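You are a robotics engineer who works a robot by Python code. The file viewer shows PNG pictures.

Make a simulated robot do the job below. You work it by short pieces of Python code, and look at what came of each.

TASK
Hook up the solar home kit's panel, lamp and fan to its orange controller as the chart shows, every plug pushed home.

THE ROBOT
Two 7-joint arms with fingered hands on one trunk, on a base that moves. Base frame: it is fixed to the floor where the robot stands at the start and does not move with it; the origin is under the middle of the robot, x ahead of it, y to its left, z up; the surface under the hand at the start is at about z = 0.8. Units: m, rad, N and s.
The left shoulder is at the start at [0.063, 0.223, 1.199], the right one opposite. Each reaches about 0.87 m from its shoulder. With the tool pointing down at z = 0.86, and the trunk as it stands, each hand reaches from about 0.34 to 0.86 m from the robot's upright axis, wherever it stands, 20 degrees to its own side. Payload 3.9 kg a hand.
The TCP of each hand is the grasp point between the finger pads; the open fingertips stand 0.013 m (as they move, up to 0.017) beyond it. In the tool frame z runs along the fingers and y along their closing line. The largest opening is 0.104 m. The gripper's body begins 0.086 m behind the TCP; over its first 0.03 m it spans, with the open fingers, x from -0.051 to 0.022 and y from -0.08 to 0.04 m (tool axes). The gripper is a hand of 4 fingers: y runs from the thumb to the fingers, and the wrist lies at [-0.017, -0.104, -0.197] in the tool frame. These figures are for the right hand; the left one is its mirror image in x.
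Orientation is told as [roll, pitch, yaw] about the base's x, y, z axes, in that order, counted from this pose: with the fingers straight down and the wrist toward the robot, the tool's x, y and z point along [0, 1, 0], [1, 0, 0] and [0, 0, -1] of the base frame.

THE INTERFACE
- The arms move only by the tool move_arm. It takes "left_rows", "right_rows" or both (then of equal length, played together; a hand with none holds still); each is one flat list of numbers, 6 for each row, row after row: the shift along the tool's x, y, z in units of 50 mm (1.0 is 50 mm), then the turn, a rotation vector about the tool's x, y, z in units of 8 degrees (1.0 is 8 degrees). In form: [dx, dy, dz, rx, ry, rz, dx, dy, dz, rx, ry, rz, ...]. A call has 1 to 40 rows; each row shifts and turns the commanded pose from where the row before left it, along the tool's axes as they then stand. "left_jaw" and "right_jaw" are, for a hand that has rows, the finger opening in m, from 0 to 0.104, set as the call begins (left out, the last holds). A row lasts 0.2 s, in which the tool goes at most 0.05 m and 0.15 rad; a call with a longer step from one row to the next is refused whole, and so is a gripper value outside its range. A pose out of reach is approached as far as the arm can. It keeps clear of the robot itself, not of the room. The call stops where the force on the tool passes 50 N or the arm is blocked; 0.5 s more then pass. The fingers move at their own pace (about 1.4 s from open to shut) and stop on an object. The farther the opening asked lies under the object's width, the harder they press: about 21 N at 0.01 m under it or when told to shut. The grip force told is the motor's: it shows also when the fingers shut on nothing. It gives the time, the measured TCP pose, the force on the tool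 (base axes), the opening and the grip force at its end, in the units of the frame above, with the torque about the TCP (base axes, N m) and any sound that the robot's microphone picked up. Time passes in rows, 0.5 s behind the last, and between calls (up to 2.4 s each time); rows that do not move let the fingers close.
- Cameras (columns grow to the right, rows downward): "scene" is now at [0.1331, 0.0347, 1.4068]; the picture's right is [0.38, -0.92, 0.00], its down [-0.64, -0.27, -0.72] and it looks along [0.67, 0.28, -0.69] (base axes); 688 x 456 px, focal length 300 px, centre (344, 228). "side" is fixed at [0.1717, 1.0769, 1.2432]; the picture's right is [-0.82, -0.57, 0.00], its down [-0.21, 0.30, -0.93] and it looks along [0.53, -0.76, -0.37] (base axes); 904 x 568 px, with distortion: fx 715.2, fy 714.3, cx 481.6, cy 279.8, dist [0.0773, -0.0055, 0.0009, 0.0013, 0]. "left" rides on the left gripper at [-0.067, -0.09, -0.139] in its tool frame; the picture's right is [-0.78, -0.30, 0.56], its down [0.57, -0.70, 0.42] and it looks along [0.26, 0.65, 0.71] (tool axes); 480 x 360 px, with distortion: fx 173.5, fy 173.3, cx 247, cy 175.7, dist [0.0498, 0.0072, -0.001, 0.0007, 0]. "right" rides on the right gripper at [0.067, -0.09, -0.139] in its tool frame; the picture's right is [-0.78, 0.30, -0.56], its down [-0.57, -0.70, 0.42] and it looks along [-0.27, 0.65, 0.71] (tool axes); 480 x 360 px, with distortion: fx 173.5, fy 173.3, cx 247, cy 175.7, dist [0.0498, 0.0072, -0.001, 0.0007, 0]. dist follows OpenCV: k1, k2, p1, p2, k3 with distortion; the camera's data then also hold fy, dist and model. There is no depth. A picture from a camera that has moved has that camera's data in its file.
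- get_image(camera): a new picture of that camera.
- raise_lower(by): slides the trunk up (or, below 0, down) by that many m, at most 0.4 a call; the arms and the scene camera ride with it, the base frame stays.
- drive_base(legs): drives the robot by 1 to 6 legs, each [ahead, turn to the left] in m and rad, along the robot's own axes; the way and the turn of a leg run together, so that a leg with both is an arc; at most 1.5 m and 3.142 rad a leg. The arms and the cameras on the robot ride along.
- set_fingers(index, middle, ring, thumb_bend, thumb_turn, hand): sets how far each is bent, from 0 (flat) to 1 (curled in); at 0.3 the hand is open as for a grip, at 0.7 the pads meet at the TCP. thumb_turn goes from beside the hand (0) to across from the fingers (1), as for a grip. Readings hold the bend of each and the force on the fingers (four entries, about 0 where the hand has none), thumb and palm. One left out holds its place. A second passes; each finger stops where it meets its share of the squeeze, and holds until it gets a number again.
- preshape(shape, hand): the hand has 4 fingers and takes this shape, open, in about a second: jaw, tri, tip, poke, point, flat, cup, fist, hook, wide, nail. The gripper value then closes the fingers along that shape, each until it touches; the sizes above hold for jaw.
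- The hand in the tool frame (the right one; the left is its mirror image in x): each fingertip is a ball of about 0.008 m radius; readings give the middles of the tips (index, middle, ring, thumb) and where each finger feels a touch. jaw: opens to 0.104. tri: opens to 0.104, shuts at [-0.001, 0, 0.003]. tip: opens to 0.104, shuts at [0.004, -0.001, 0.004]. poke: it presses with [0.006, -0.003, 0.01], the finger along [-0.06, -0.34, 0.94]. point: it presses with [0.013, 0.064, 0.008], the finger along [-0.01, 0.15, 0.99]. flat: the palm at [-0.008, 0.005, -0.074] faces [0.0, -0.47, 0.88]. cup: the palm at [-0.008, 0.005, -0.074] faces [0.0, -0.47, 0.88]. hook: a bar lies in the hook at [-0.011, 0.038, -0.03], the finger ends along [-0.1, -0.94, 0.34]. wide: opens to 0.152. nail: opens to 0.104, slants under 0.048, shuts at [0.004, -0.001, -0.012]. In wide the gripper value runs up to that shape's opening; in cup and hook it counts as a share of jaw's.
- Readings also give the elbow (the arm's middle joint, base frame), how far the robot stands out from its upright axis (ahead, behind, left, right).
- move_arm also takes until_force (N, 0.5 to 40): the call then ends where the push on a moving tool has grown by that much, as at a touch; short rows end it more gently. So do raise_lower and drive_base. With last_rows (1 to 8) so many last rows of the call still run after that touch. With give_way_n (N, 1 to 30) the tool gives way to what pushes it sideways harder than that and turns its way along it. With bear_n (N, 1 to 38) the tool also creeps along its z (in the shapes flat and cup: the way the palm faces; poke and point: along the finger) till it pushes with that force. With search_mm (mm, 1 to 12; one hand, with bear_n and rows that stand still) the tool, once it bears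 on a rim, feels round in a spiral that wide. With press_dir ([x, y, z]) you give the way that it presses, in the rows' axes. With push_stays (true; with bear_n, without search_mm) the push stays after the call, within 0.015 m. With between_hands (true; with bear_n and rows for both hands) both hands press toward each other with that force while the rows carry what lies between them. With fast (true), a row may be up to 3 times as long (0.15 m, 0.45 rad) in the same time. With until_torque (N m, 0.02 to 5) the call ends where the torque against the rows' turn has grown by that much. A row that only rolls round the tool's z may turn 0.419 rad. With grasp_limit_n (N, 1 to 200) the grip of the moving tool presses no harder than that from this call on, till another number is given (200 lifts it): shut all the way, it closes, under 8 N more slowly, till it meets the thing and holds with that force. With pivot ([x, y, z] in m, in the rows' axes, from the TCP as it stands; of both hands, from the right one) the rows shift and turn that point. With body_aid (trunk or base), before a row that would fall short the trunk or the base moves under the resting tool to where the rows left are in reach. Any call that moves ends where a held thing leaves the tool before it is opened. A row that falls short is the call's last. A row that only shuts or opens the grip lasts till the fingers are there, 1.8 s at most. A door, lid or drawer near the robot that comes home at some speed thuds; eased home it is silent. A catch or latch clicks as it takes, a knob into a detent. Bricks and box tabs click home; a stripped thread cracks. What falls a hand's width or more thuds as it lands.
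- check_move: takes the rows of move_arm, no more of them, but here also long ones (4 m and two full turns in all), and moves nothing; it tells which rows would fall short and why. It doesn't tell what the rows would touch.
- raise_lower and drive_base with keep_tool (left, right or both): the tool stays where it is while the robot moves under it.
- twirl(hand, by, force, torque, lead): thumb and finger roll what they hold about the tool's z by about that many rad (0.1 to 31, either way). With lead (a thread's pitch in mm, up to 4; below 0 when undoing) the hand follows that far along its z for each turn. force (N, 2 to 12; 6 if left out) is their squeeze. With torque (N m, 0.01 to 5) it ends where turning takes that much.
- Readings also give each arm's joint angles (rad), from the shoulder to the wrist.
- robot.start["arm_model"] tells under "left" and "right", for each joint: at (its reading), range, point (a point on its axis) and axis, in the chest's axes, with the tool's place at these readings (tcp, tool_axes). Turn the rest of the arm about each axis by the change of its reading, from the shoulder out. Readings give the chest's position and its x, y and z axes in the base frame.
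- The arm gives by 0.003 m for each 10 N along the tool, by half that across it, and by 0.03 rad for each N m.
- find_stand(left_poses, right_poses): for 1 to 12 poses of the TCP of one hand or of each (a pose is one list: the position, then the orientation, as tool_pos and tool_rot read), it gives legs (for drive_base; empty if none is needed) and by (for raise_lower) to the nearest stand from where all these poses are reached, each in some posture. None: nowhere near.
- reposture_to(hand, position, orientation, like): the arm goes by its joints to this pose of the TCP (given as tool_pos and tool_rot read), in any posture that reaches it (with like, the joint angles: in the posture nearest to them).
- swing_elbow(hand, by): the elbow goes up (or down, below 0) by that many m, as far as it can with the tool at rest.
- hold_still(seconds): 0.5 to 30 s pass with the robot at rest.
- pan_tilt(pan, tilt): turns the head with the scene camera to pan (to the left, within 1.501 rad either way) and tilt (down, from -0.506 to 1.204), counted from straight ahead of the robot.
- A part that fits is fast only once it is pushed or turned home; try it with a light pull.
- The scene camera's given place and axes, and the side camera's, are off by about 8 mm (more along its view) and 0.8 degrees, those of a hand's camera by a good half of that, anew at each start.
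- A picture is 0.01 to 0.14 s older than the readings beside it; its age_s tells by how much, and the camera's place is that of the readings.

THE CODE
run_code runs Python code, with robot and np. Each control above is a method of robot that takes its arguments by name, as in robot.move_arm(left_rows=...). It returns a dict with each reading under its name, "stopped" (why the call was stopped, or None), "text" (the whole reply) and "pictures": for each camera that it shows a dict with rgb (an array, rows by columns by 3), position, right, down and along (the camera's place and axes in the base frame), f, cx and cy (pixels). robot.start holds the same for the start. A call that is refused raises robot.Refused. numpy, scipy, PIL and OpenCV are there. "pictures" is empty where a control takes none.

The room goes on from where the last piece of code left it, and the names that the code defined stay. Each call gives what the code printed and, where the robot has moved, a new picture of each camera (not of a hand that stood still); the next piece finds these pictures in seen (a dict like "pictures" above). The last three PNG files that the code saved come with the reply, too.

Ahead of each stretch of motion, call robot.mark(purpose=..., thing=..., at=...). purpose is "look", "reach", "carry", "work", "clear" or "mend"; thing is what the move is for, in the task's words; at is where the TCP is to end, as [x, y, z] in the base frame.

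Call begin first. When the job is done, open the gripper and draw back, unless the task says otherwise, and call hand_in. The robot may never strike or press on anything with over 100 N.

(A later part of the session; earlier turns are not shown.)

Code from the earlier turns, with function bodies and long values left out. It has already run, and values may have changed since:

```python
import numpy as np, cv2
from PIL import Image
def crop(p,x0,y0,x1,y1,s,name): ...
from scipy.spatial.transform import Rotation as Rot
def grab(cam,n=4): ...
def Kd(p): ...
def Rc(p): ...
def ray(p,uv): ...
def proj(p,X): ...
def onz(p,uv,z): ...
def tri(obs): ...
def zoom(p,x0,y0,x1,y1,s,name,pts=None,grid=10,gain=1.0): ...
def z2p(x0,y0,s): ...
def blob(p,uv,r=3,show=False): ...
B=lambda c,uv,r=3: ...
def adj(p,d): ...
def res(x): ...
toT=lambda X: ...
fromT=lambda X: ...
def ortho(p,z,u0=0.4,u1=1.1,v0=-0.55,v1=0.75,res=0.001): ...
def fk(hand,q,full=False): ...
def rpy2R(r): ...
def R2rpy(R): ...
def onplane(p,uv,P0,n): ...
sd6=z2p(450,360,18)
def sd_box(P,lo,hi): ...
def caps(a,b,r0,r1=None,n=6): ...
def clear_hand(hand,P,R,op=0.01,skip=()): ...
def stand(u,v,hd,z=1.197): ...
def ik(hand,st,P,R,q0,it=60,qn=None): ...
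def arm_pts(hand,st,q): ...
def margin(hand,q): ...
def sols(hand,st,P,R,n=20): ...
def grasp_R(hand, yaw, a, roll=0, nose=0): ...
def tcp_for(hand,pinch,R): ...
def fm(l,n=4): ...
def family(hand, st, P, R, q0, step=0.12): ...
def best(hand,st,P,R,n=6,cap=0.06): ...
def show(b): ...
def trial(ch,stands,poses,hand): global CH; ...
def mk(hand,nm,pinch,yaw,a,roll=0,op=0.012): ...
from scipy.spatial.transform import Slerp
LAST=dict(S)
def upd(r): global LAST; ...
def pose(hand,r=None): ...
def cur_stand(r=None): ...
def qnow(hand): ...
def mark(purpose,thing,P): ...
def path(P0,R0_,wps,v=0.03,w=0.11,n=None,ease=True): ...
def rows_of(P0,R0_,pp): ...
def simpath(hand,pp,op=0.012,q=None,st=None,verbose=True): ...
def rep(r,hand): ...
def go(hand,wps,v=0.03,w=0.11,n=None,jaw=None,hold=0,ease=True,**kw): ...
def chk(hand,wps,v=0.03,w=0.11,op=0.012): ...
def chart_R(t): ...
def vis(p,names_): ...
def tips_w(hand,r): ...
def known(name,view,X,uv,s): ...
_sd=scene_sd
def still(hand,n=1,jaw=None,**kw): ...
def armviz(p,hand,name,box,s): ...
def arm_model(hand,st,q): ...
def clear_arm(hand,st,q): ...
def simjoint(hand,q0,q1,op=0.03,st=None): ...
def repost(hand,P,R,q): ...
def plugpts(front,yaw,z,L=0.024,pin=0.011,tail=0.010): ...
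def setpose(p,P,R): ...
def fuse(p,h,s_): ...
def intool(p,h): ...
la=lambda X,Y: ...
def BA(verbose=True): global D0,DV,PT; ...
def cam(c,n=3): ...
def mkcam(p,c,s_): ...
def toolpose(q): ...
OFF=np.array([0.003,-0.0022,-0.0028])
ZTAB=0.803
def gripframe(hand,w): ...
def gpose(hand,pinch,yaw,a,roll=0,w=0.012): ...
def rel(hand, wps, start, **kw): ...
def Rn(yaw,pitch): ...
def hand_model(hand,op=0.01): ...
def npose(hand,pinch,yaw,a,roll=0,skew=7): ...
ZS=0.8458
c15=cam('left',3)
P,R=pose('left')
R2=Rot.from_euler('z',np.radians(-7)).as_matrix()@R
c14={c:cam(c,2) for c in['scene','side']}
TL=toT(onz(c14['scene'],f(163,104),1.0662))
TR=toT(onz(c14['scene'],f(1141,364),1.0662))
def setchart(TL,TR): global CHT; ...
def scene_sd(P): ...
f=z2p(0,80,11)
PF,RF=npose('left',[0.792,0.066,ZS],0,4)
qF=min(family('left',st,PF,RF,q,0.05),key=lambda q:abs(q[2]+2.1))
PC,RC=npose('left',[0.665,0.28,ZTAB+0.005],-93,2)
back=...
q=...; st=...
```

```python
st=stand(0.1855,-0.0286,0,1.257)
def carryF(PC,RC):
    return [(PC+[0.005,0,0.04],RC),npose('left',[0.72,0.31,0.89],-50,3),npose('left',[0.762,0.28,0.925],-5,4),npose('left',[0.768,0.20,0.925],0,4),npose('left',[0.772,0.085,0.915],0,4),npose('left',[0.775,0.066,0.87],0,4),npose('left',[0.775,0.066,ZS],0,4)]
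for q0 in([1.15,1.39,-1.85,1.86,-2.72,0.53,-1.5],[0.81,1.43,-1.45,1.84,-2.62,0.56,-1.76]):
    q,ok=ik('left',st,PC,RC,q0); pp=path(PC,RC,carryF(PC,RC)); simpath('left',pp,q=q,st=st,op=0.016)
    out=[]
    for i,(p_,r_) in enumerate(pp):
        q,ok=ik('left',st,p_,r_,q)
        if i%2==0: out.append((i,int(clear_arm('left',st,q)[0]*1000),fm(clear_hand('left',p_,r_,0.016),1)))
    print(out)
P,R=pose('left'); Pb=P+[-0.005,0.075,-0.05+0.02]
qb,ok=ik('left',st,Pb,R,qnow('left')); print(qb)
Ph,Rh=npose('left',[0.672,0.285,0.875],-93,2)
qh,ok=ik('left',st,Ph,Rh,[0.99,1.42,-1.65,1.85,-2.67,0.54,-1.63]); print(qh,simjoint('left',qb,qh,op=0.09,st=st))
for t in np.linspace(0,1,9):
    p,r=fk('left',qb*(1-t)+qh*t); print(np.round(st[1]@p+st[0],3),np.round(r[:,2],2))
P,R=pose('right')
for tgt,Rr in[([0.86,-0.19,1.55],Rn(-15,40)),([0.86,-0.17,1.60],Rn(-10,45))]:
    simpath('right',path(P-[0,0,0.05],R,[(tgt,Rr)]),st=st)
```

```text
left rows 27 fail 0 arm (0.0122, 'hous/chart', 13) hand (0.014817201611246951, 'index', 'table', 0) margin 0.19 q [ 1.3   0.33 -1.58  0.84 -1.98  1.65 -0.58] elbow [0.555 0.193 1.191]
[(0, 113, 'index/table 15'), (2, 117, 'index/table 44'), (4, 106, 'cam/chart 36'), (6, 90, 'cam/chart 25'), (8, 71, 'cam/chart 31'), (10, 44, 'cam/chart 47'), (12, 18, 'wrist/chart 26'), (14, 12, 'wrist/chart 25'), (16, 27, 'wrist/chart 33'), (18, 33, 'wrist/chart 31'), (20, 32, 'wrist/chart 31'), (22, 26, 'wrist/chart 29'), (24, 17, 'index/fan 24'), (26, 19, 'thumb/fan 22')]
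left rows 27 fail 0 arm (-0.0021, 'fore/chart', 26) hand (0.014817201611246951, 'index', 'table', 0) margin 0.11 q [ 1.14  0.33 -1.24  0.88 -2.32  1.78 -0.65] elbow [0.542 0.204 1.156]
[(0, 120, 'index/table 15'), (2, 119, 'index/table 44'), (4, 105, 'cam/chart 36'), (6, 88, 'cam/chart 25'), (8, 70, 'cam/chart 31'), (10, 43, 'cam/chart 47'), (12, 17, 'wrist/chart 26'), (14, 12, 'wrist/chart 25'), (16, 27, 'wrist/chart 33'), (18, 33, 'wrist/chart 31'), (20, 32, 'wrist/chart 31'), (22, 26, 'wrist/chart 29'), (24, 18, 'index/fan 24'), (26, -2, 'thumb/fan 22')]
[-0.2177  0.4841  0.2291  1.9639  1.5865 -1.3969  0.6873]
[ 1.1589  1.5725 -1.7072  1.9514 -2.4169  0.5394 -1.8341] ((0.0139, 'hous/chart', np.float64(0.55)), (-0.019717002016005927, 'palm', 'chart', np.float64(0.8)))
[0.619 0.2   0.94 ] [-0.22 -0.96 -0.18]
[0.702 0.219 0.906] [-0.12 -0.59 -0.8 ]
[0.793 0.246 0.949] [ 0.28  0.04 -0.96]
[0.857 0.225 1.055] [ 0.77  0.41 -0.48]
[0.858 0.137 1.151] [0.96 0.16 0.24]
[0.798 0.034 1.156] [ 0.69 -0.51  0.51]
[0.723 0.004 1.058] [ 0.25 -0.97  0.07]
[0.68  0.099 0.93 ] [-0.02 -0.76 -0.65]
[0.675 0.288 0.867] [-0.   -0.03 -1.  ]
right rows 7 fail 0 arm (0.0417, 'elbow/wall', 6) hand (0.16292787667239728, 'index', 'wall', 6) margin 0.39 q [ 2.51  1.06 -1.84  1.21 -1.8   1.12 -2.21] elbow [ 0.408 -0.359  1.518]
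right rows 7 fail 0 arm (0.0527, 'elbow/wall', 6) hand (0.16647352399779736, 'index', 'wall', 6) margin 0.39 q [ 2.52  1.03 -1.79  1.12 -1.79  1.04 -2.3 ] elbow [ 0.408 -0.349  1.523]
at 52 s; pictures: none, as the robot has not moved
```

```python
qc,ok=ik('left',st,PC,RC,[0.8,1.4,-1.45,1.8,0.5,-0.55,1.4]); famC=family('left',st,PC,RC,qc,0.25)
for q in sorted(famC,key=lambda q:q[2]): print(np.round(q,2),np.round(arm_pts('left',st,q)[3],2),clear_arm('left',st,q))
q,ok=ik('left',st,PF,RF,[1.4,0.2,-2.1,0.7,-1.5,1.35,-0.7]); qF=min(family('left',st,PF,RF,q,0.05),key=lambda q:abs(q[2]+2.1)); print('F',qF,clear_arm('left',st,qF))
for q3 in(-0.3,-1.0,-1.7):
  qc=min(famC,key=lambda q:abs(q[2]-q3))
  for lift in([0.03,0.04,0.07],[0.03,0.07,0.12]):
    ql,ok=ik('left',st,PC+lift,RC,qc)
    for pre in([0.772,0.09,0.93],[0.772,0.20,0.95],[0.765,0.30,0.93]):
        qp=qF.copy()
        for t in np.linspace(0,1,5): qp,ok2=ik('left',st,*npose('left',np.array([0.772,0.066,0.9])*(1-t)+t*np.array(pre),0,4),qp)
        tr=np.array([st[1]@fk('left',ql*(1-t)+qp*t)[0]+st[0] for t in np.linspace(0,1,11)]); tilt=max(np.degrees(np.arccos(-fk('left',ql*(1-t)+qp*t)[1][2,2])) for t in np.linspace(0,1,11))
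        wa,wh=simjoint('left',ql,qp,0.016,st)
        print(q3,lift,pre,ok,ok2,wa[:2],round(wh[0],3),wh[1:3],'min',np.round(tr.min(0),2),'max',np.round(tr.max(0),2),'tilt %.0f'%tilt)
```

```text
[ 1.43  1.29 -2.51  1.87 -0.34 -0.52  2.57] [0.45 0.42 1.3 ] (0.1102, 'hous/chart')
[ 1.32  1.34 -2.37  1.88 -0.28 -0.53  2.42] [0.43 0.44 1.28] (0.1111, 'hous/chart')
[ 1.2   1.39 -2.22  1.9  -0.22 -0.53  2.29] [0.41 0.45 1.27] (0.112, 'hous/chart')
[ 1.07  1.42 -2.06  1.91 -0.17 -0.54  2.17] [0.4  0.45 1.26] (0.1131, 'hous/chart')
[ 0.93  1.44 -1.9   1.93 -0.11 -0.55  2.05] [0.38 0.46 1.25] (0.1141, 'hous/chart')
[ 0.79  1.44 -1.73  1.94 -0.06 -0.57  1.94] [0.37 0.46 1.23] (0.114, 'hous/table')
[ 0.65  1.44 -1.56  1.95 -0.01 -0.58  1.84] [0.36 0.47 1.22] (0.1128, 'hous/table')
[ 0.51  1.42 -1.4   1.95  0.04 -0.6   1.73] [0.34 0.47 1.21] (0.1121, 'hous/table')
[ 0.37  1.39 -1.23  1.96  0.08 -0.63  1.61] [0.33 0.47 1.19] (0.1119, 'hous/table')
[ 0.24  1.34 -1.07  1.96  0.13 -0.65  1.5 ] [0.31 0.47 1.17] (0.1123, 'hous/table')
[ 0.12  1.27 -0.91  1.96  0.17 -0.69  1.37] [0.3  0.46 1.15] (0.1134, 'hous/table')
[ 0.02  1.19 -0.77  1.96  0.2  -0.73  1.23] [0.28 0.45 1.13] (0.1084, 'hous/chart')
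[-0.07  1.08 -0.63  1.96  0.23 -0.77  1.08] [0.26 0.44 1.1 ] (0.0994, 'hous/chart')
[-0.13  0.96 -0.51  1.96  0.24 -0.83  0.92] [0.25 0.42 1.08] (0.0904, 'hous/chart')
[-0.18  0.82 -0.41  1.96  0.24 -0.88  0.76] [0.23 0.4  1.05] (0.082, 'hous/chart')
[-0.21  0.67 -0.31  1.95  0.23 -0.93  0.6 ] [0.22 0.37 1.02] (0.0743, 'hous/chart')
[-0.23  0.51 -0.22  1.95  0.21 -0.99  0.44] [0.22 0.33 1.  ] (0.0676, 'hous/chart')
[-0.23  0.35 -0.13  1.94  0.18 -1.03  0.28] [0.21 0.29 0.99] (0.0621, 'hous/chart')
[-0.21  0.18 -0.04  1.93  0.14 -1.08  0.13] [0.22 0.25 0.97] (0.0579, 'hous/chart')
[-0.19  0.02  0.06  1.93  0.09 -1.11 -0.02] [0.23 0.2  0.97] (0.0553, 'hous/chart')
[-0.14 -0.13  0.16  1.92  0.04 -1.14 -0.17] [0.24 0.16 0.97] (0.0542, 'hous/chart')
[-0.08 -0.27  0.28  1.91 -0.02 -1.16 -0.32] [0.26 0.12 0.97] (0.0547, 'hous/chart')
[-0.02 -0.37  0.38  1.91 -0.06 -1.16 -0.42] [0.28 0.1  0.98] (0.0561, 'hous/chart')
F [ 1.5067  0.2097 -2.1047  0.7034 -1.4322  1.438  -0.6295] (0.033, 'fore/chart')
-0.3 [0.03, 0.04, 0.07] [0.772, 0.09, 0.93] True True (-0.0414, 'hous/chart') -0.064 ('index', 'chart') min [ 0.66 -0.21  0.87] max [0.86 0.32 1.04] tilt 80
-0.3 [0.03, 0.04, 0.07] [0.772, 0.2, 0.95] True True (-0.0399, 'hous/chart') -0.045 ('curl', 'chart') min [ 0.69 -0.15  0.87] max [0.85 0.32 1.04] tilt 81
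-0.3 [0.03, 0.04, 0.07] [0.765, 0.3, 0.93] True True (-0.0413, 'hous/chart') -0.048 ('curl', 'chart') min [ 0.7  -0.09  0.87] max [0.85 0.32 1.02] tilt 81
-0.3 [0.03, 0.07, 0.12] [0.772, 0.09, 0.93] True True (-0.04, 'hous/chart') -0.056 ('index', 'chart') min [ 0.67 -0.2   0.87] max [0.87 0.35 1.07] tilt 82
-0.3 [0.03, 0.07, 0.12] [0.772, 0.2, 0.95] True True (-0.0408, 'hous/chart') -0.039 ('curl', 'chart') min [ 0.7  -0.14  0.89] max [0.87 0.35 1.08] tilt 84
-0.3 [0.03, 0.07, 0.12] [0.765, 0.3, 0.93] True True (-0.0401, 'hous/chart') -0.036 ('curl', 'chart') min [ 0.7  -0.08  0.87] max [0.86 0.35 1.05] tilt 83
-1.0 [0.03, 0.04, 0.07] [0.772, 0.09, 0.93] True True (-0.0165, 'hous/chart') -0.045 ('curl', 'chart') min [ 0.7  -0.03  0.87] max [0.78 0.32 0.92] tilt 50
-1.0 [0.03, 0.04, 0.07] [0.772, 0.2, 0.95] True True (-0.0122, 'hous/chart') -0.03 ('curl', 'chart') min [0.7  0.03 0.87] max [0.78 0.32 0.94] tilt 52
-1.0 [0.03, 0.04, 0.07] [0.765, 0.3, 0.93] True True (-0.0027, 'hous/chart') -0.002 ('wrist', 'chart') min [0.7  0.1  0.86] max [0.77 0.32 0.92] tilt 53
-1.0 [0.03, 0.07, 0.12] [0.772, 0.09, 0.93] True True (0.0008, 'hous/chart') -0.039 ('curl', 'chart') min [ 0.7  -0.02  0.88] max [0.79 0.35 0.95] tilt 51
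-1.0 [0.03, 0.07, 0.12] [0.772, 0.2, 0.95] True True (0.0124, 'hous/chart') -0.022 ('curl', 'chart') min [0.7  0.05 0.89] max [0.79 0.35 0.96] tilt 53
-1.0 [0.03, 0.07, 0.12] [0.765, 0.3, 0.93] True True (0.0139, 'hous/chart') 0.007 ('wrist', 'chart') min [0.7  0.11 0.87] max [0.78 0.35 0.95] tilt 54
-1.7 [0.03, 0.04, 0.07] [0.772, 0.09, 0.93] True True (-0.0056, 'hous/chart') -0.028 ('curl', 'chart') min [0.7  0.05 0.87] max [0.77 0.32 0.92] tilt 39
-1.7 [0.03, 0.04, 0.07] [0.772, 0.2, 0.95] True True (0.0067, 'hous/chart') -0.011 ('wrist', 'chart') min [0.7  0.11 0.87] max [0.77 0.32 0.94] tilt 41
-1.7 [0.03, 0.04, 0.07] [0.765, 0.3, 0.93] True True (0.023, 'hous/chart') 0.026 ('wrist', 'chart') min [0.7  0.17 0.87] max [0.76 0.32 0.92] tilt 44
-1.7 [0.03, 0.07, 0.12] [0.772, 0.09, 0.93] True True (0.0234, 'hous/chart') -0.016 ('curl', 'chart') min [0.7  0.05 0.89] max [0.77 0.35 0.93] tilt 41
-1.7 [0.03, 0.07, 0.12] [0.772, 0.2, 0.95] True True (0.0335, 'hous/chart') -0.004 ('wrist', 'chart') min [0.7  0.11 0.9 ] max [0.77 0.35 0.94] tilt 44
-1.7 [0.03, 0.07, 0.12] [0.765, 0.3, 0.93] True True (0.0351, 'hous/chart') 0.026 ('palm', 'chart') min [0.7  0.17 0.89] max [0.76 0.35 0.94] tilt 46
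at 52 s; pictures: none, as the robot has not moved
```

```python
st=cur_stand()
P,R=pose('left')
RH=npose('left',[0,0,0],-95,2,skew=0)[1]
for back in([0,0.06,0],[0.01,0.11,0.0],[0.0,0.13,0.02]):
  Pb=P+back; qb,ok=ik('left',st,Pb,R,qnow('left'))
  for q3 in(-1.6,-1.95):
    Ph=np.array([0.675,0.285,0.88]); qh,ok=ik('left',st,Ph,RH,[0.95,1.5,-1.8,2.0,0.1,-0.55,1.85]); qh=min(family('left',st,Ph,RH,qh,0.1),key=lambda q:abs(q[2]-q3))
    tr=np.array([st[1]@fk('left',qb*(1-t)+qh*t)[0]+st[0] for t in np.linspace(0,1,7)])
    print(back,np.round(qh,2),simjoint('left',qb,qh,op=0.09,st=st),np.round(tr,2).tolist())
P,R=pose('right'); simpath('right',path(P,R,[([0.86,-0.17,1.62],Rn(-10,45))]))
```

```text
[0, 0.06, 0] [ 0.73  1.52 -1.6   1.99  0.05 -0.44  1.69] ((0.0467, 'hous/chart', np.float64(0.5)), (-0.011785079963029105, 'thumb', 'chart', np.float64(0.3))) [[0.62, 0.19, 0.97], [0.66, 0.15, 0.94], [0.69, 0.13, 0.92], [0.71, 0.15, 0.9], [0.72, 0.18, 0.89], [0.71, 0.22, 0.88], [0.67, 0.28, 0.88]]
[0, 0.06, 0] [ 1.    1.52 -1.92  1.96 -0.1  -0.4   1.91] ((0.0211, 'hous/chart', np.float64(0.5)), (-0.012722827669601856, 'thumb', 'chart', np.float64(0.25))) [[0.62, 0.19, 0.97], [0.67, 0.13, 0.95], [0.7, 0.1, 0.92], [0.72, 0.11, 0.9], [0.73, 0.15, 0.89], [0.72, 0.21, 0.89], [0.67, 0.28, 0.88]]
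[0.01, 0.11, 0.0] [ 0.73  1.52 -1.6   1.99  0.05 -0.44  1.69] ((0.051, 'hous/chart', np.float64(0.5)), (0.0005823631604183789, 'cam', 'chart', np.float64(0.65))) [[0.63, 0.24, 0.97], [0.68, 0.2, 0.94], [0.71, 0.19, 0.92], [0.73, 0.19, 0.91], [0.74, 0.21, 0.9], [0.72, 0.24, 0.89], [0.67, 0.28, 0.88]]
[0.01, 0.11, 0.0] [ 1.    1.52 -1.92  1.96 -0.1  -0.4   1.91] ((0.0274, 'hous/chart', np.float64(0.5)), (-0.014262663682684956, 'cam', 'chart', np.float64(0.7))) [[0.63, 0.24, 0.97], [0.69, 0.18, 0.94], [0.72, 0.16, 0.92], [0.75, 0.16, 0.91], [0.75, 0.19, 0.9], [0.73, 0.23, 0.89], [0.67, 0.28, 0.88]]
[0.0, 0.13, 0.02] [ 0.73  1.52 -1.6   1.99  0.05 -0.44  1.69] ((0.0569, 'hous/chart', np.float64(0.55)), (0.005191524302610226, 'cam', 'chart', np.float64(0.65))) [[0.62, 0.26, 0.99], [0.67, 0.21, 0.96], [0.71, 0.2, 0.93], [0.73, 0.2, 0.91], [0.74, 0.22, 0.9], [0.72, 0.25, 0.89], [0.67, 0.28, 0.88]]
[0.0, 0.13, 0.02] [ 1.    1.52 -1.92  1.96 -0.1  -0.4   1.91] ((0.0338, 'hous/chart', np.float64(0.5)), (-0.014383561699477337, 'cam', 'chart', np.float64(0.7))) [[0.62, 0.26, 0.99], [0.68, 0.2, 0.96], [0.72, 0.17, 0.93], [0.75, 0.17, 0.92], [0.75, 0.19, 0.91], [0.73, 0.23, 0.9], [0.67, 0.28, 0.88]]
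right rows 7 fail 0 arm (0.0399, 'elbow/wall', 6) hand (0.16647352399779736, 'index', 'wall', 6) margin 0.39 q [ 2.52  1.08 -1.82  1.24 -1.84  1.03 -2.21] elbow [ 0.405 -0.361  1.568]
at 52 s; pictures: none, as the robot has not moved
```

```python
def go2(lw,rw,n=None,ljaw=None,rjaw=None,v=0.03,w=0.11,**kw):
    L=pose('left');Rr=pose('right'); n=n or max(len(path(*L,lw,v,w)),len(path(*Rr,rw,v,w)))
    a=dict(left_rows=rows_of(*L,path(*L,lw,n=n,v=v,w=w)),right_rows=rows_of(*Rr,path(*Rr,rw,n=n,v=v,w=w)))
    if ljaw is not None:a['left_jaw']=ljaw
    if rjaw is not None:a['right_jaw']=rjaw
    r=upd(robot.move_arm(**a,**kw)); rep(r,'left'); rep(r,'right'); return r
P,R=pose('left'); Ph=np.array([0.672,0.283,0.865])
lw=[(P+[0.003,0.05,0],R),(P+[0.01,0.11,-0.02],Slerp([0,1],Rot.from_matrix([R,RH]))(0.25).as_matrix()),(Ph+[-0.01,0.01,0.03],Slerp([0,1],Rot.from_matrix([R,RH]))(0.8).as_matrix()),(Ph,RH)]
pp=path(P,R,lw); simpath('left',pp[4:],op=0.04)
mark('clear','the chart',P+[0,0.05,0])
r=still('left',1,0.04)
mark('reach','white lead, small plug',Ph)
r=go2(lw,[([0.86,-0.155,1.62],Rn(-10,45))])
r=upd(robot.preshape(shape='nail',hand='left')); print(r['left_fingertips'])
r=upd(robot.swing_elbow(hand='left',by=0.19)); rep(r,'left')
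```

```text
left rows 13 fail 0 arm (0.0995, 'hous/chart', 12) hand (0.06657188589784907, 'index', 'table', 12) margin 0.51 q [-0.21  0.62 -0.21  1.98  0.4  -0.97  0.31] elbow [0.223 0.357 1.067]
t 53.3 stopped None left P [0.6241 0.1256 0.9697] F [ 0.7  0.4 -0.2] M [-0.04 -0.03  0.01] open 0.039 grip 0.0 q [-0.223, 0.394, 0.051, 2.026, 1.419, -1.276, 0.742] elbow [0.22  0.309 1.042] ff [0.0, 0.1, 0.0, 0.0, 0.1, 0.0]
   ['left_mean force: [-0.19, -0.17, 0.29]', 'right_mean force: [0.08, 0.04, -0.31]', 'right_touch: [[0.0052, 0.0034, -0.0065], -, -, [0.0029, -0.0094, -0.0046]]', "left joints allow a turn about the tool's z of: [2.094, -2.793]"]
t 55.3 stopped stopped in row 7 (right hand): the held thing left the tool; the commanded pose is now the measured one left P [0.6305 0.2118 0.9556] F [-0.7  0.6  0.3] M [-0.04  0.02  0.  ] open 0.0391 grip 0.0 q [-0.188, 0.531, 0.164, 1.937, 1.445, -1.349, 0.564] elbow [0.23  0.346 1.059] ff [0.0, 0.0, 0.0, 0.0, 0.1, 0.0]
   ["left joints allow a turn about the tool's z of: [1.92, -2.793]", "right joints allow a turn about the tool's z of: [1.222, -0.524]", 'heard: thud, thud, thud']
t 55.3 stopped stopped in row 7 (right hand): the held thing left the tool; the commanded pose is now the measured one right P [ 0.8328 -0.0791  1.6208] F [ 0.7  0.4 -0.8] M [0.03 0.03 0.03] open 0.0 grip 3.4 q [2.564, 0.948, -1.772, 1.25, -1.826, 1.089, -2.11] elbow [ 0.408 -0.323  1.584] ff [0.0, 0.1, 0.0, 0.0, 0.0, 0.0]
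   ["left joints allow a turn about the tool's z of: [1.92, -2.793]", "right joints allow a turn about the tool's z of: [1.222, -0.524]", 'heard: thud, thud, thud']
[[-0.0121, 0.0569, 0.0027], [0.0108, -0.003, -0.0431], [0.03, -0.0066, -0.0501], [0.0003, -0.0587, 0.0023]]
t 58.8 stopped None left P [0.6307 0.2116 0.9559] F [ 0.2 -0.4 -0.5] M [-0.02  0.01  0.01] open 0.0964 grip 0.1 q [0.044, 1.41, -0.513, 1.901, 2.325, -0.634, 0.293] elbow [0.288 0.477 1.247] ff [0.1, 0.1, 0.0, 0.1, 0.0, 0.1]
at 59 s; pictures: scene, right, left, side
```

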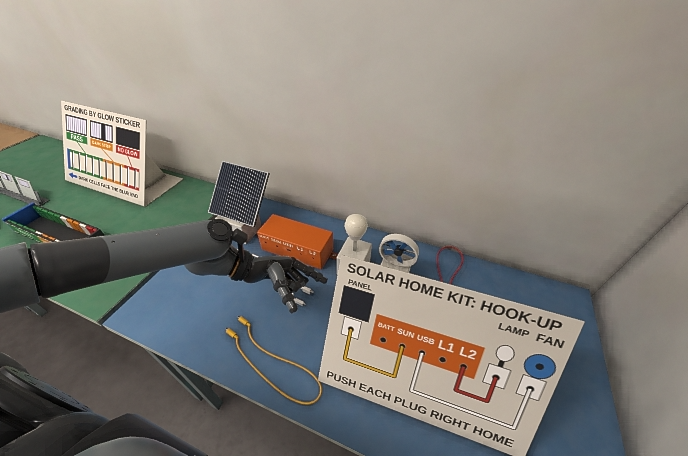

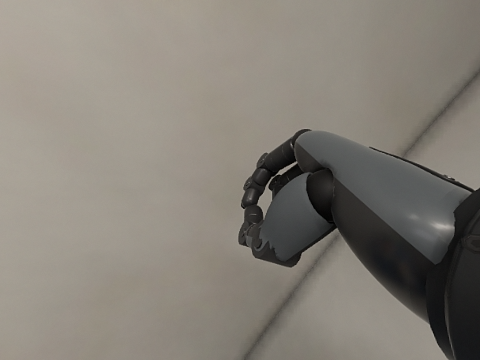

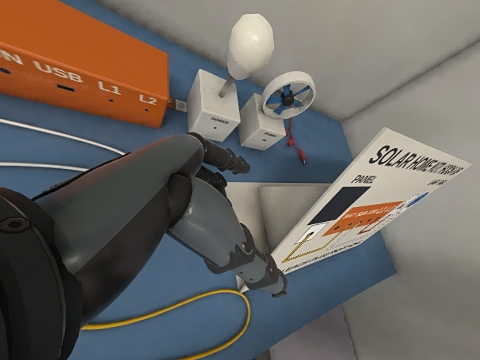

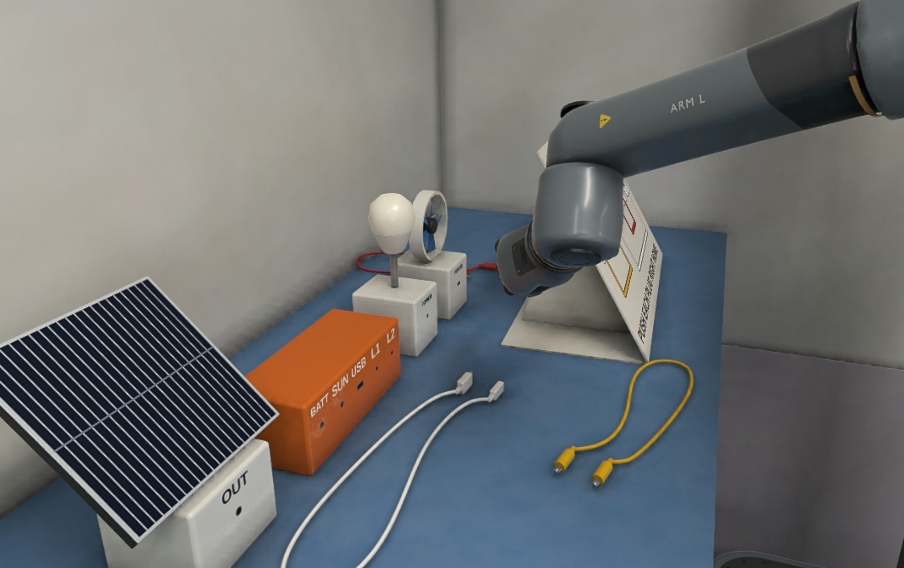

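```python
c16={c:cam(c,4) for c in['scene','side','left']}
zoom(c16['left'],255,95,335,175,12,'a.png',gain=1.5)
zoom(c16['side'],340,230,520,300,7,'b.png',gain=1.5)
Image.fromarray(np.hstack([ortho(c16[c],0.808,0.72,1.05,-0.22,0.04,0.0006) for c in['scene','left','side']])).save('c.png')
```

```text
at 67 s; pictures: a.png, b.png, c.png
```

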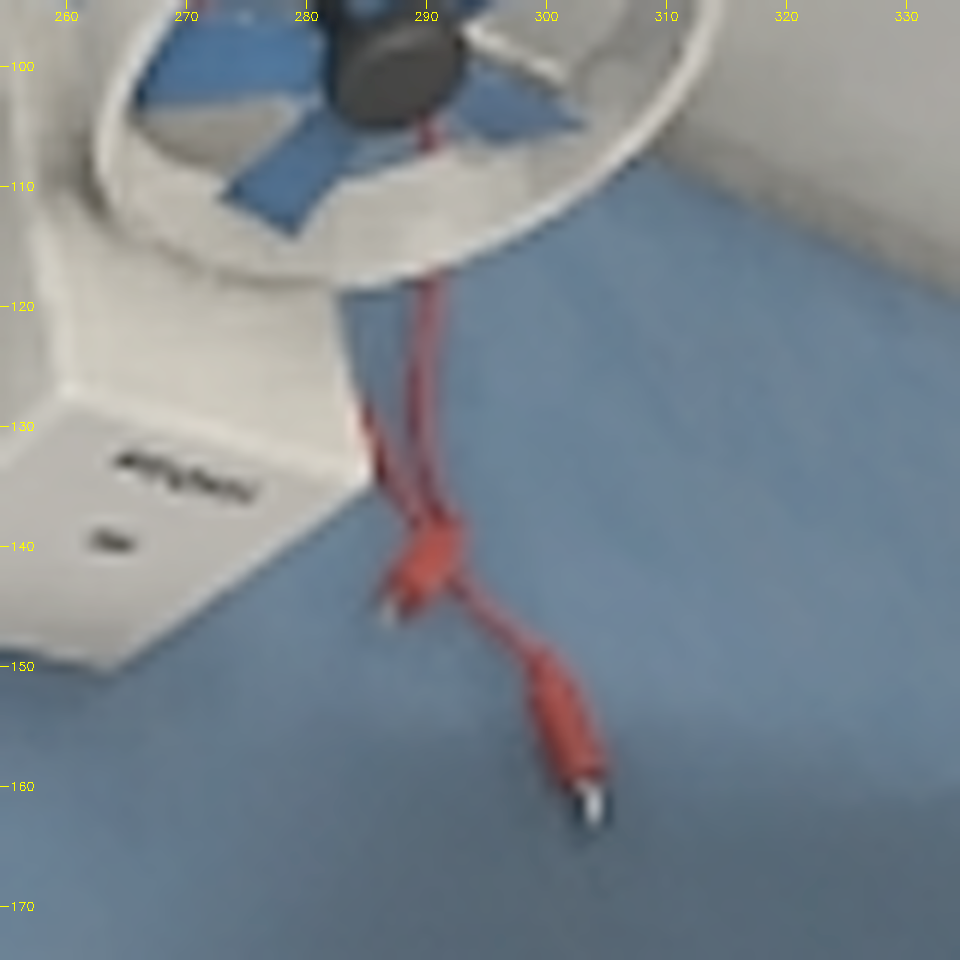

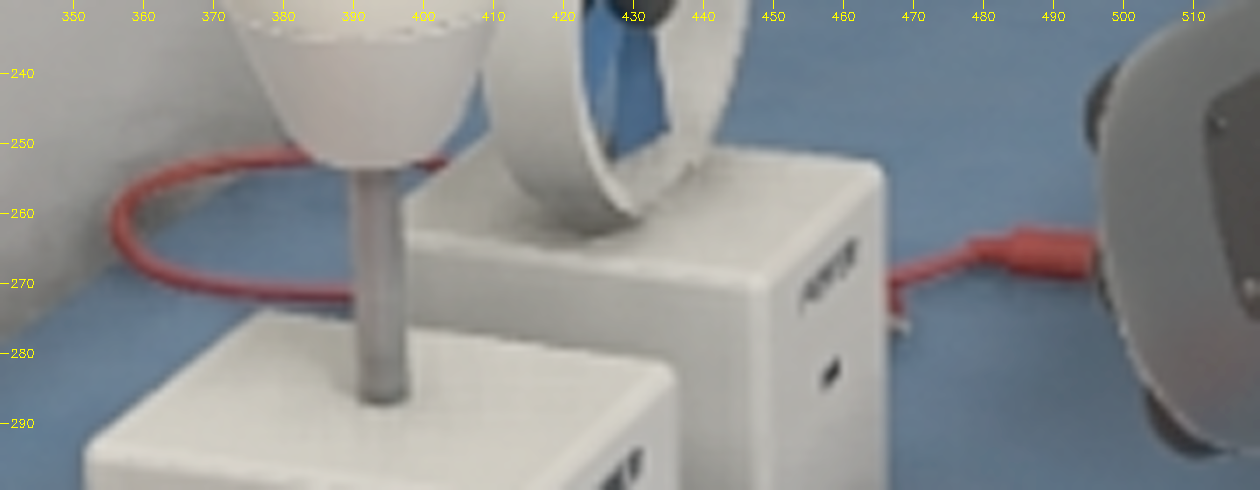

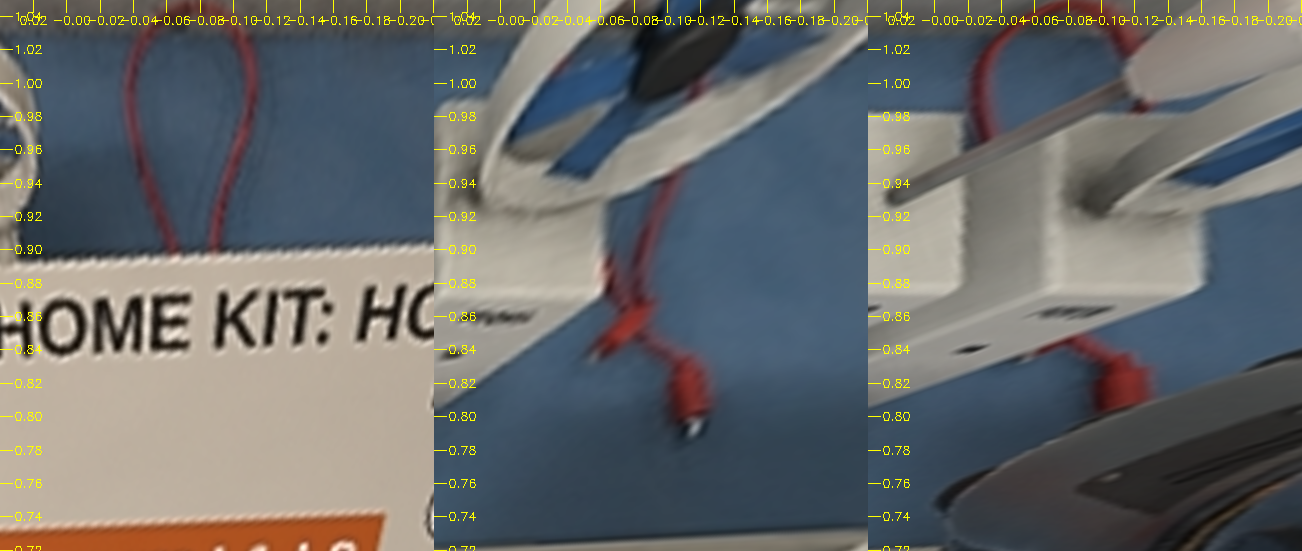

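```python
P,R=pose('left')
lw=[(P+[0.02,0.06,-0.02],Slerp([0,1],Rot.from_matrix([R,RH]))(0.5).as_matrix()),(Ph,RH)]
pp=path(P,R,lw); q=qnow('left')
for p_,r_ in pp:
    q,ok=ik('left',cur_stand(),p_,r_,q); print(ok,np.round(q,2),clear_arm('left',cur_stand(),q),fm(clear_hand('left',p_,r_,0.06),1))
print(robot.check_move(left_rows=rows_of(P,R,pp))['text'])
```

```text
True [ 0.05  1.42 -0.53  1.91  2.29 -0.62  0.3 ] (0.1907, 'hous/chart') thumb/chart 72
True [ 0.08  1.45 -0.55  1.93  2.23 -0.59  0.31] (0.1892, 'hous/chart') thumb/chart 79
True [ 0.11  1.5  -0.6   1.96  2.14 -0.54  0.34] (0.1868, 'hous/chart') thumb/chart 87
True [ 0.14  1.53 -0.65  1.99  2.02 -0.5   0.39] (0.1846, 'hous/chart') thumb/chart 96
True [ 0.18  1.57 -0.71  2.02  1.88 -0.45  0.46] (0.1827, 'hous/chart') thumb/chart 105
True [ 0.21  1.59 -0.77  2.05  1.68 -0.41  0.57] (0.1808, 'hous/chart') index/ctl 104
True [ 0.23  1.59 -0.83  2.07  1.42 -0.38  0.72] (0.1783, 'hous/chart') index/ctl 99
True [ 0.21  1.56 -0.85  2.08  1.13 -0.39  0.89] (0.1741, 'hous/chart') index/ctl 92
True [ 0.16  1.5  -0.84  2.06  0.87 -0.43  1.  ] (0.1676, 'hous/chart') index/ctl 84
True [ 0.12  1.43 -0.82  2.04  0.66 -0.49  1.06] (0.159, 'hous/chart') index/ctl 77
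True [ 0.09  1.37 -0.81  2.02  0.48 -0.55  1.09] (0.1493, 'hous/chart') index/ctl 71
True [ 0.08  1.31 -0.81  2.    0.36 -0.59  1.1 ] (0.1415, 'hous/chart') index/ctl 66
True [ 0.07  1.29 -0.81  1.98  0.31 -0.61  1.1 ] (0.1372, 'hous/chart') index/ctl 64
every row is in reach
left fingertips at the last pose, as now bent (base frame): [[0.62, 0.465, 0.863], [0.555, 0.477, 0.911], [0.548, 0.495, 0.918], [0.502, 0.453, 0.865]]
at 70 s; pictures: scene, side
```

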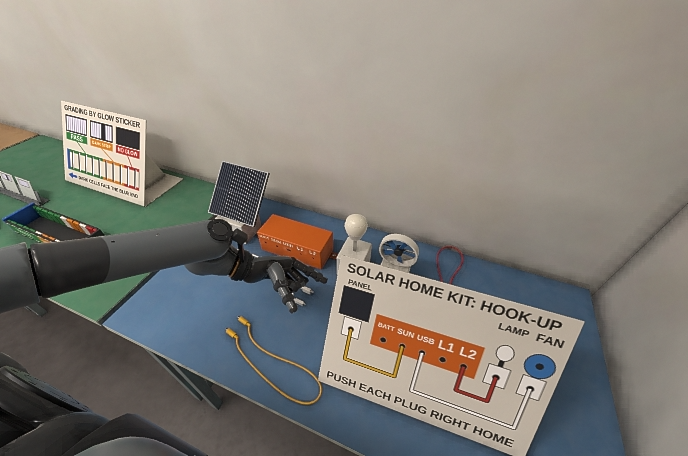

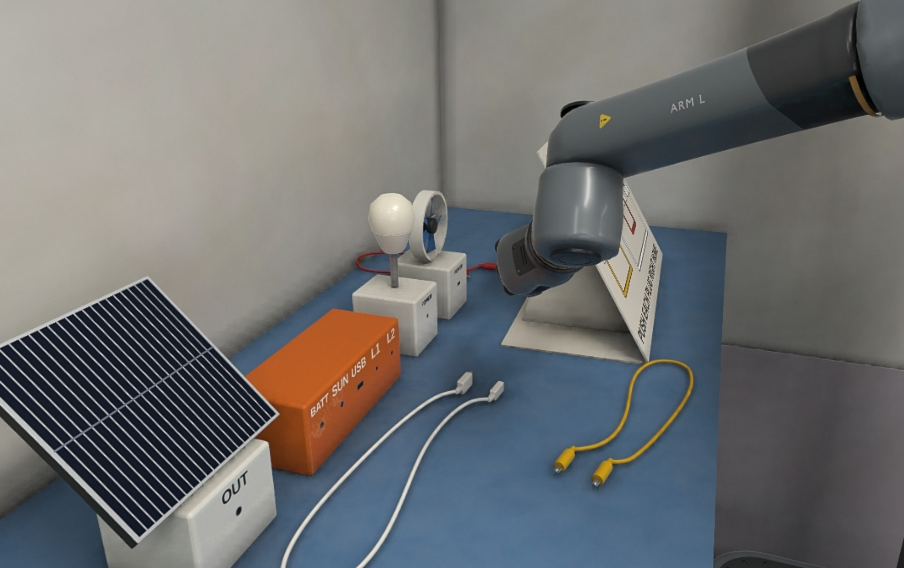

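```python
Ph=np.array([0.668,0.289,0.845])
lw=[(P+[0.02,0.06,-0.025],Slerp([0,1],Rot.from_matrix([R,RH]))(0.5).as_matrix()),(Ph,RH)]
mark('reach','white lead, small plug',Ph)
r=go('left',lw,jaw=0.056); print(r['left_fingertips'])
c17={c:cam(c,3) for c in['left','side']}
print(toolpose(c17['left'])[0])
zoom(c17['left'],190,130,330,290,7,'a.png',pts=proj(c17['left']['tool'],np.array(LAST['left_fingertips'])[[0,3]]),gain=1.4)
zoom(c17['side'],420,250,600,430,6,'b.png',pts=proj(c17['side'],tips_w('left',LAST)[[0,3]]),gain=1.4)
```

```text
t 73.6 stopped None left P [0.6667 0.2904 0.8457] F [-0.1  0.8 -0.5] M [0.01 0.03 0.03] open 0.056 grip 0.0 q [0.021, 1.23, -0.777, 1.937, 0.288, -0.59, 1.058] elbow [0.281 0.461 1.19 ] ff [0.0, 0.0, 0.0, 0.0, 0.0, 0.1]
   ["left joints allow a turn about the tool's z of: [0.524, -1.92]"]
[[-0.0099, 0.0351, -0.0065], [0.0115, -0.0036, -0.0456], [0.0297, -0.0062, -0.0543], [-0.0003, -0.0348, -0.007]]
[0.6676 0.2901 0.8457]
at 74 s; pictures: scene, left, side, a.png, b.png
```

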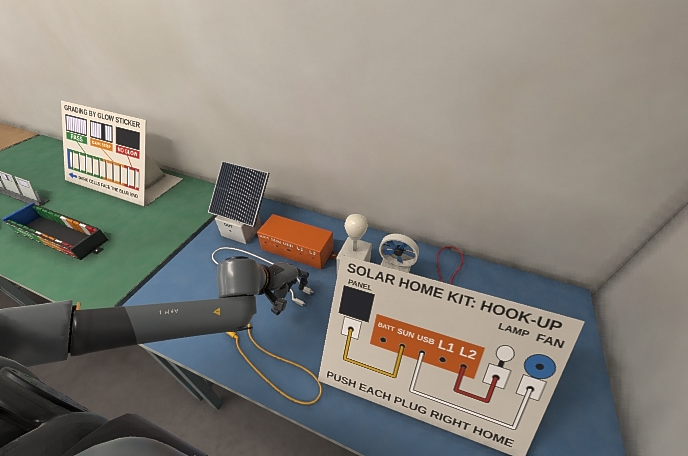

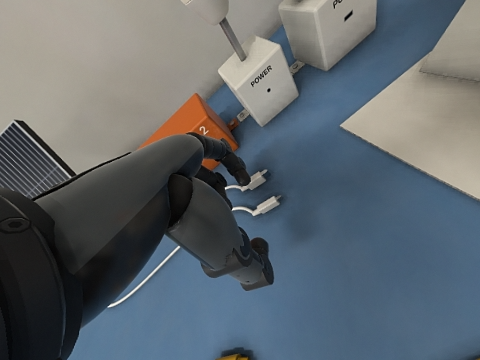

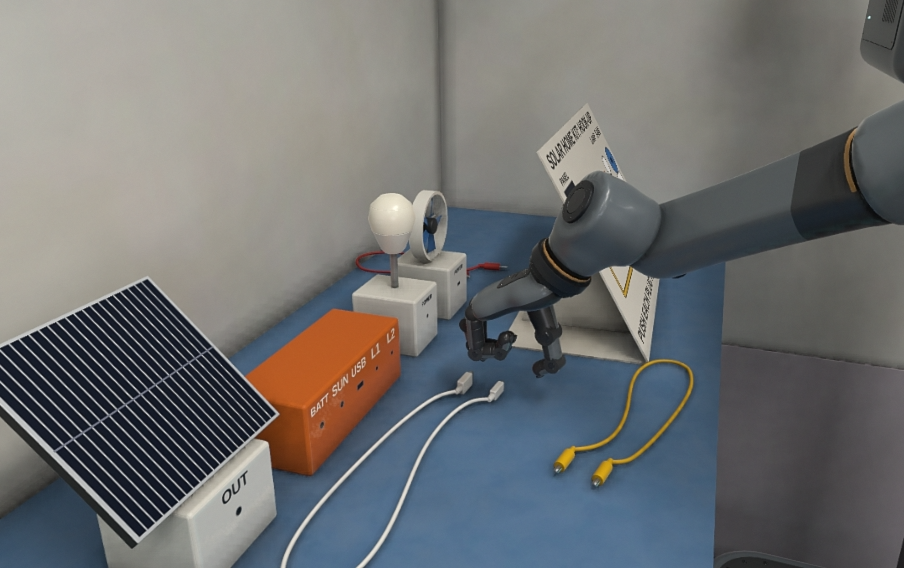

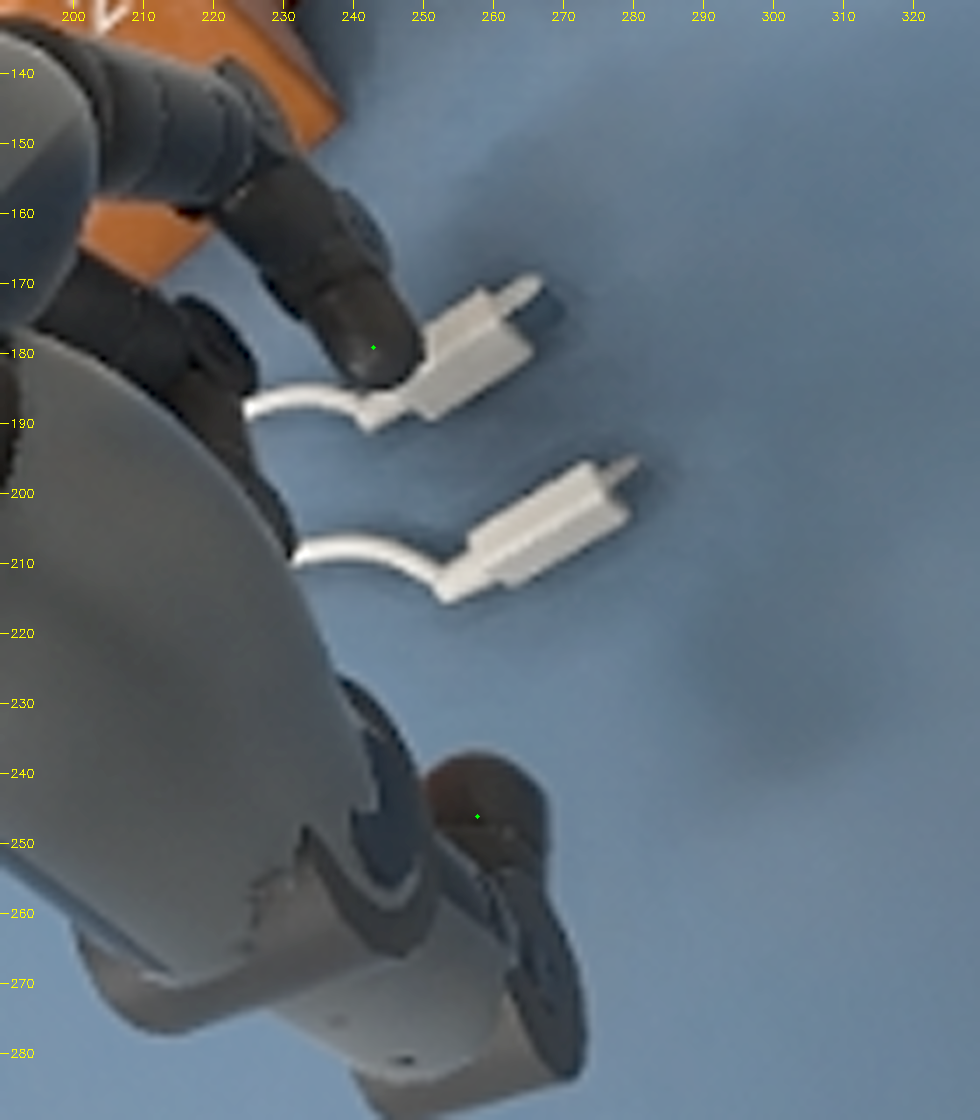

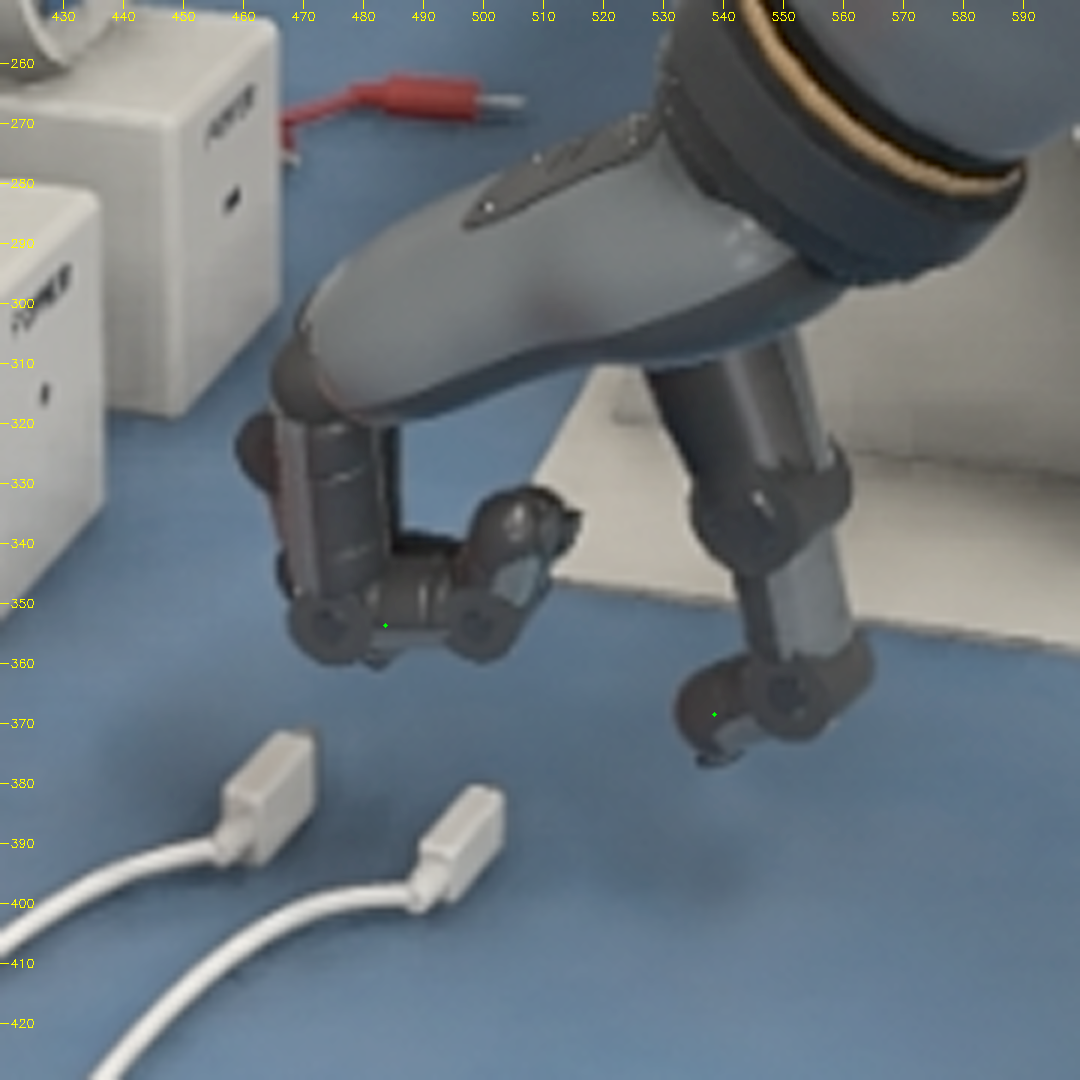

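```python
P,R=toolpose(c17['left'])
P1=P+[-0.0042,0,-0.037]; P2=P1+np.array([-0.996,0.09,0])*0.019
mark('work','white lead, small plug: tip it flat',P2)
pp=path(P,R,[(P1,R)],v=0.01)+path(P1,R,[(P2,R)],v=0.004,ease=False)
r=upd(robot.move_arm(left_rows=rows_of(P,R,pp))); rep(r,'left')
c18={c:cam(c,3) for c in['left','side']}
print(toolpose(c18['left'])[0])
zoom(c18['left'],190,130,330,290,7,'a.png',gain=1.4)
zoom(c18['side'],430,330,600,440,7,'b.png',gain=1.4)
```

```text
t 76.2 stopped None left P [0.6432 0.2913 0.8079] F [ 0.2  0.4 -0.4] M [0.04 0.02 0.01] open 0.056 grip 0.0 q [-0.063, 1.147, -0.763, 1.866, 0.171, -0.536, 1.07] elbow [0.264 0.45  1.169] ff [0.2, 0.0, 0.0, 0.0, 0.0, 0.0]
   ["left joints allow a turn about the tool's z of: [0.524, -3.491]"]
[0.6441 0.2912 0.8087]
at 76 s; pictures: scene, left, side, a.png, b.png
```

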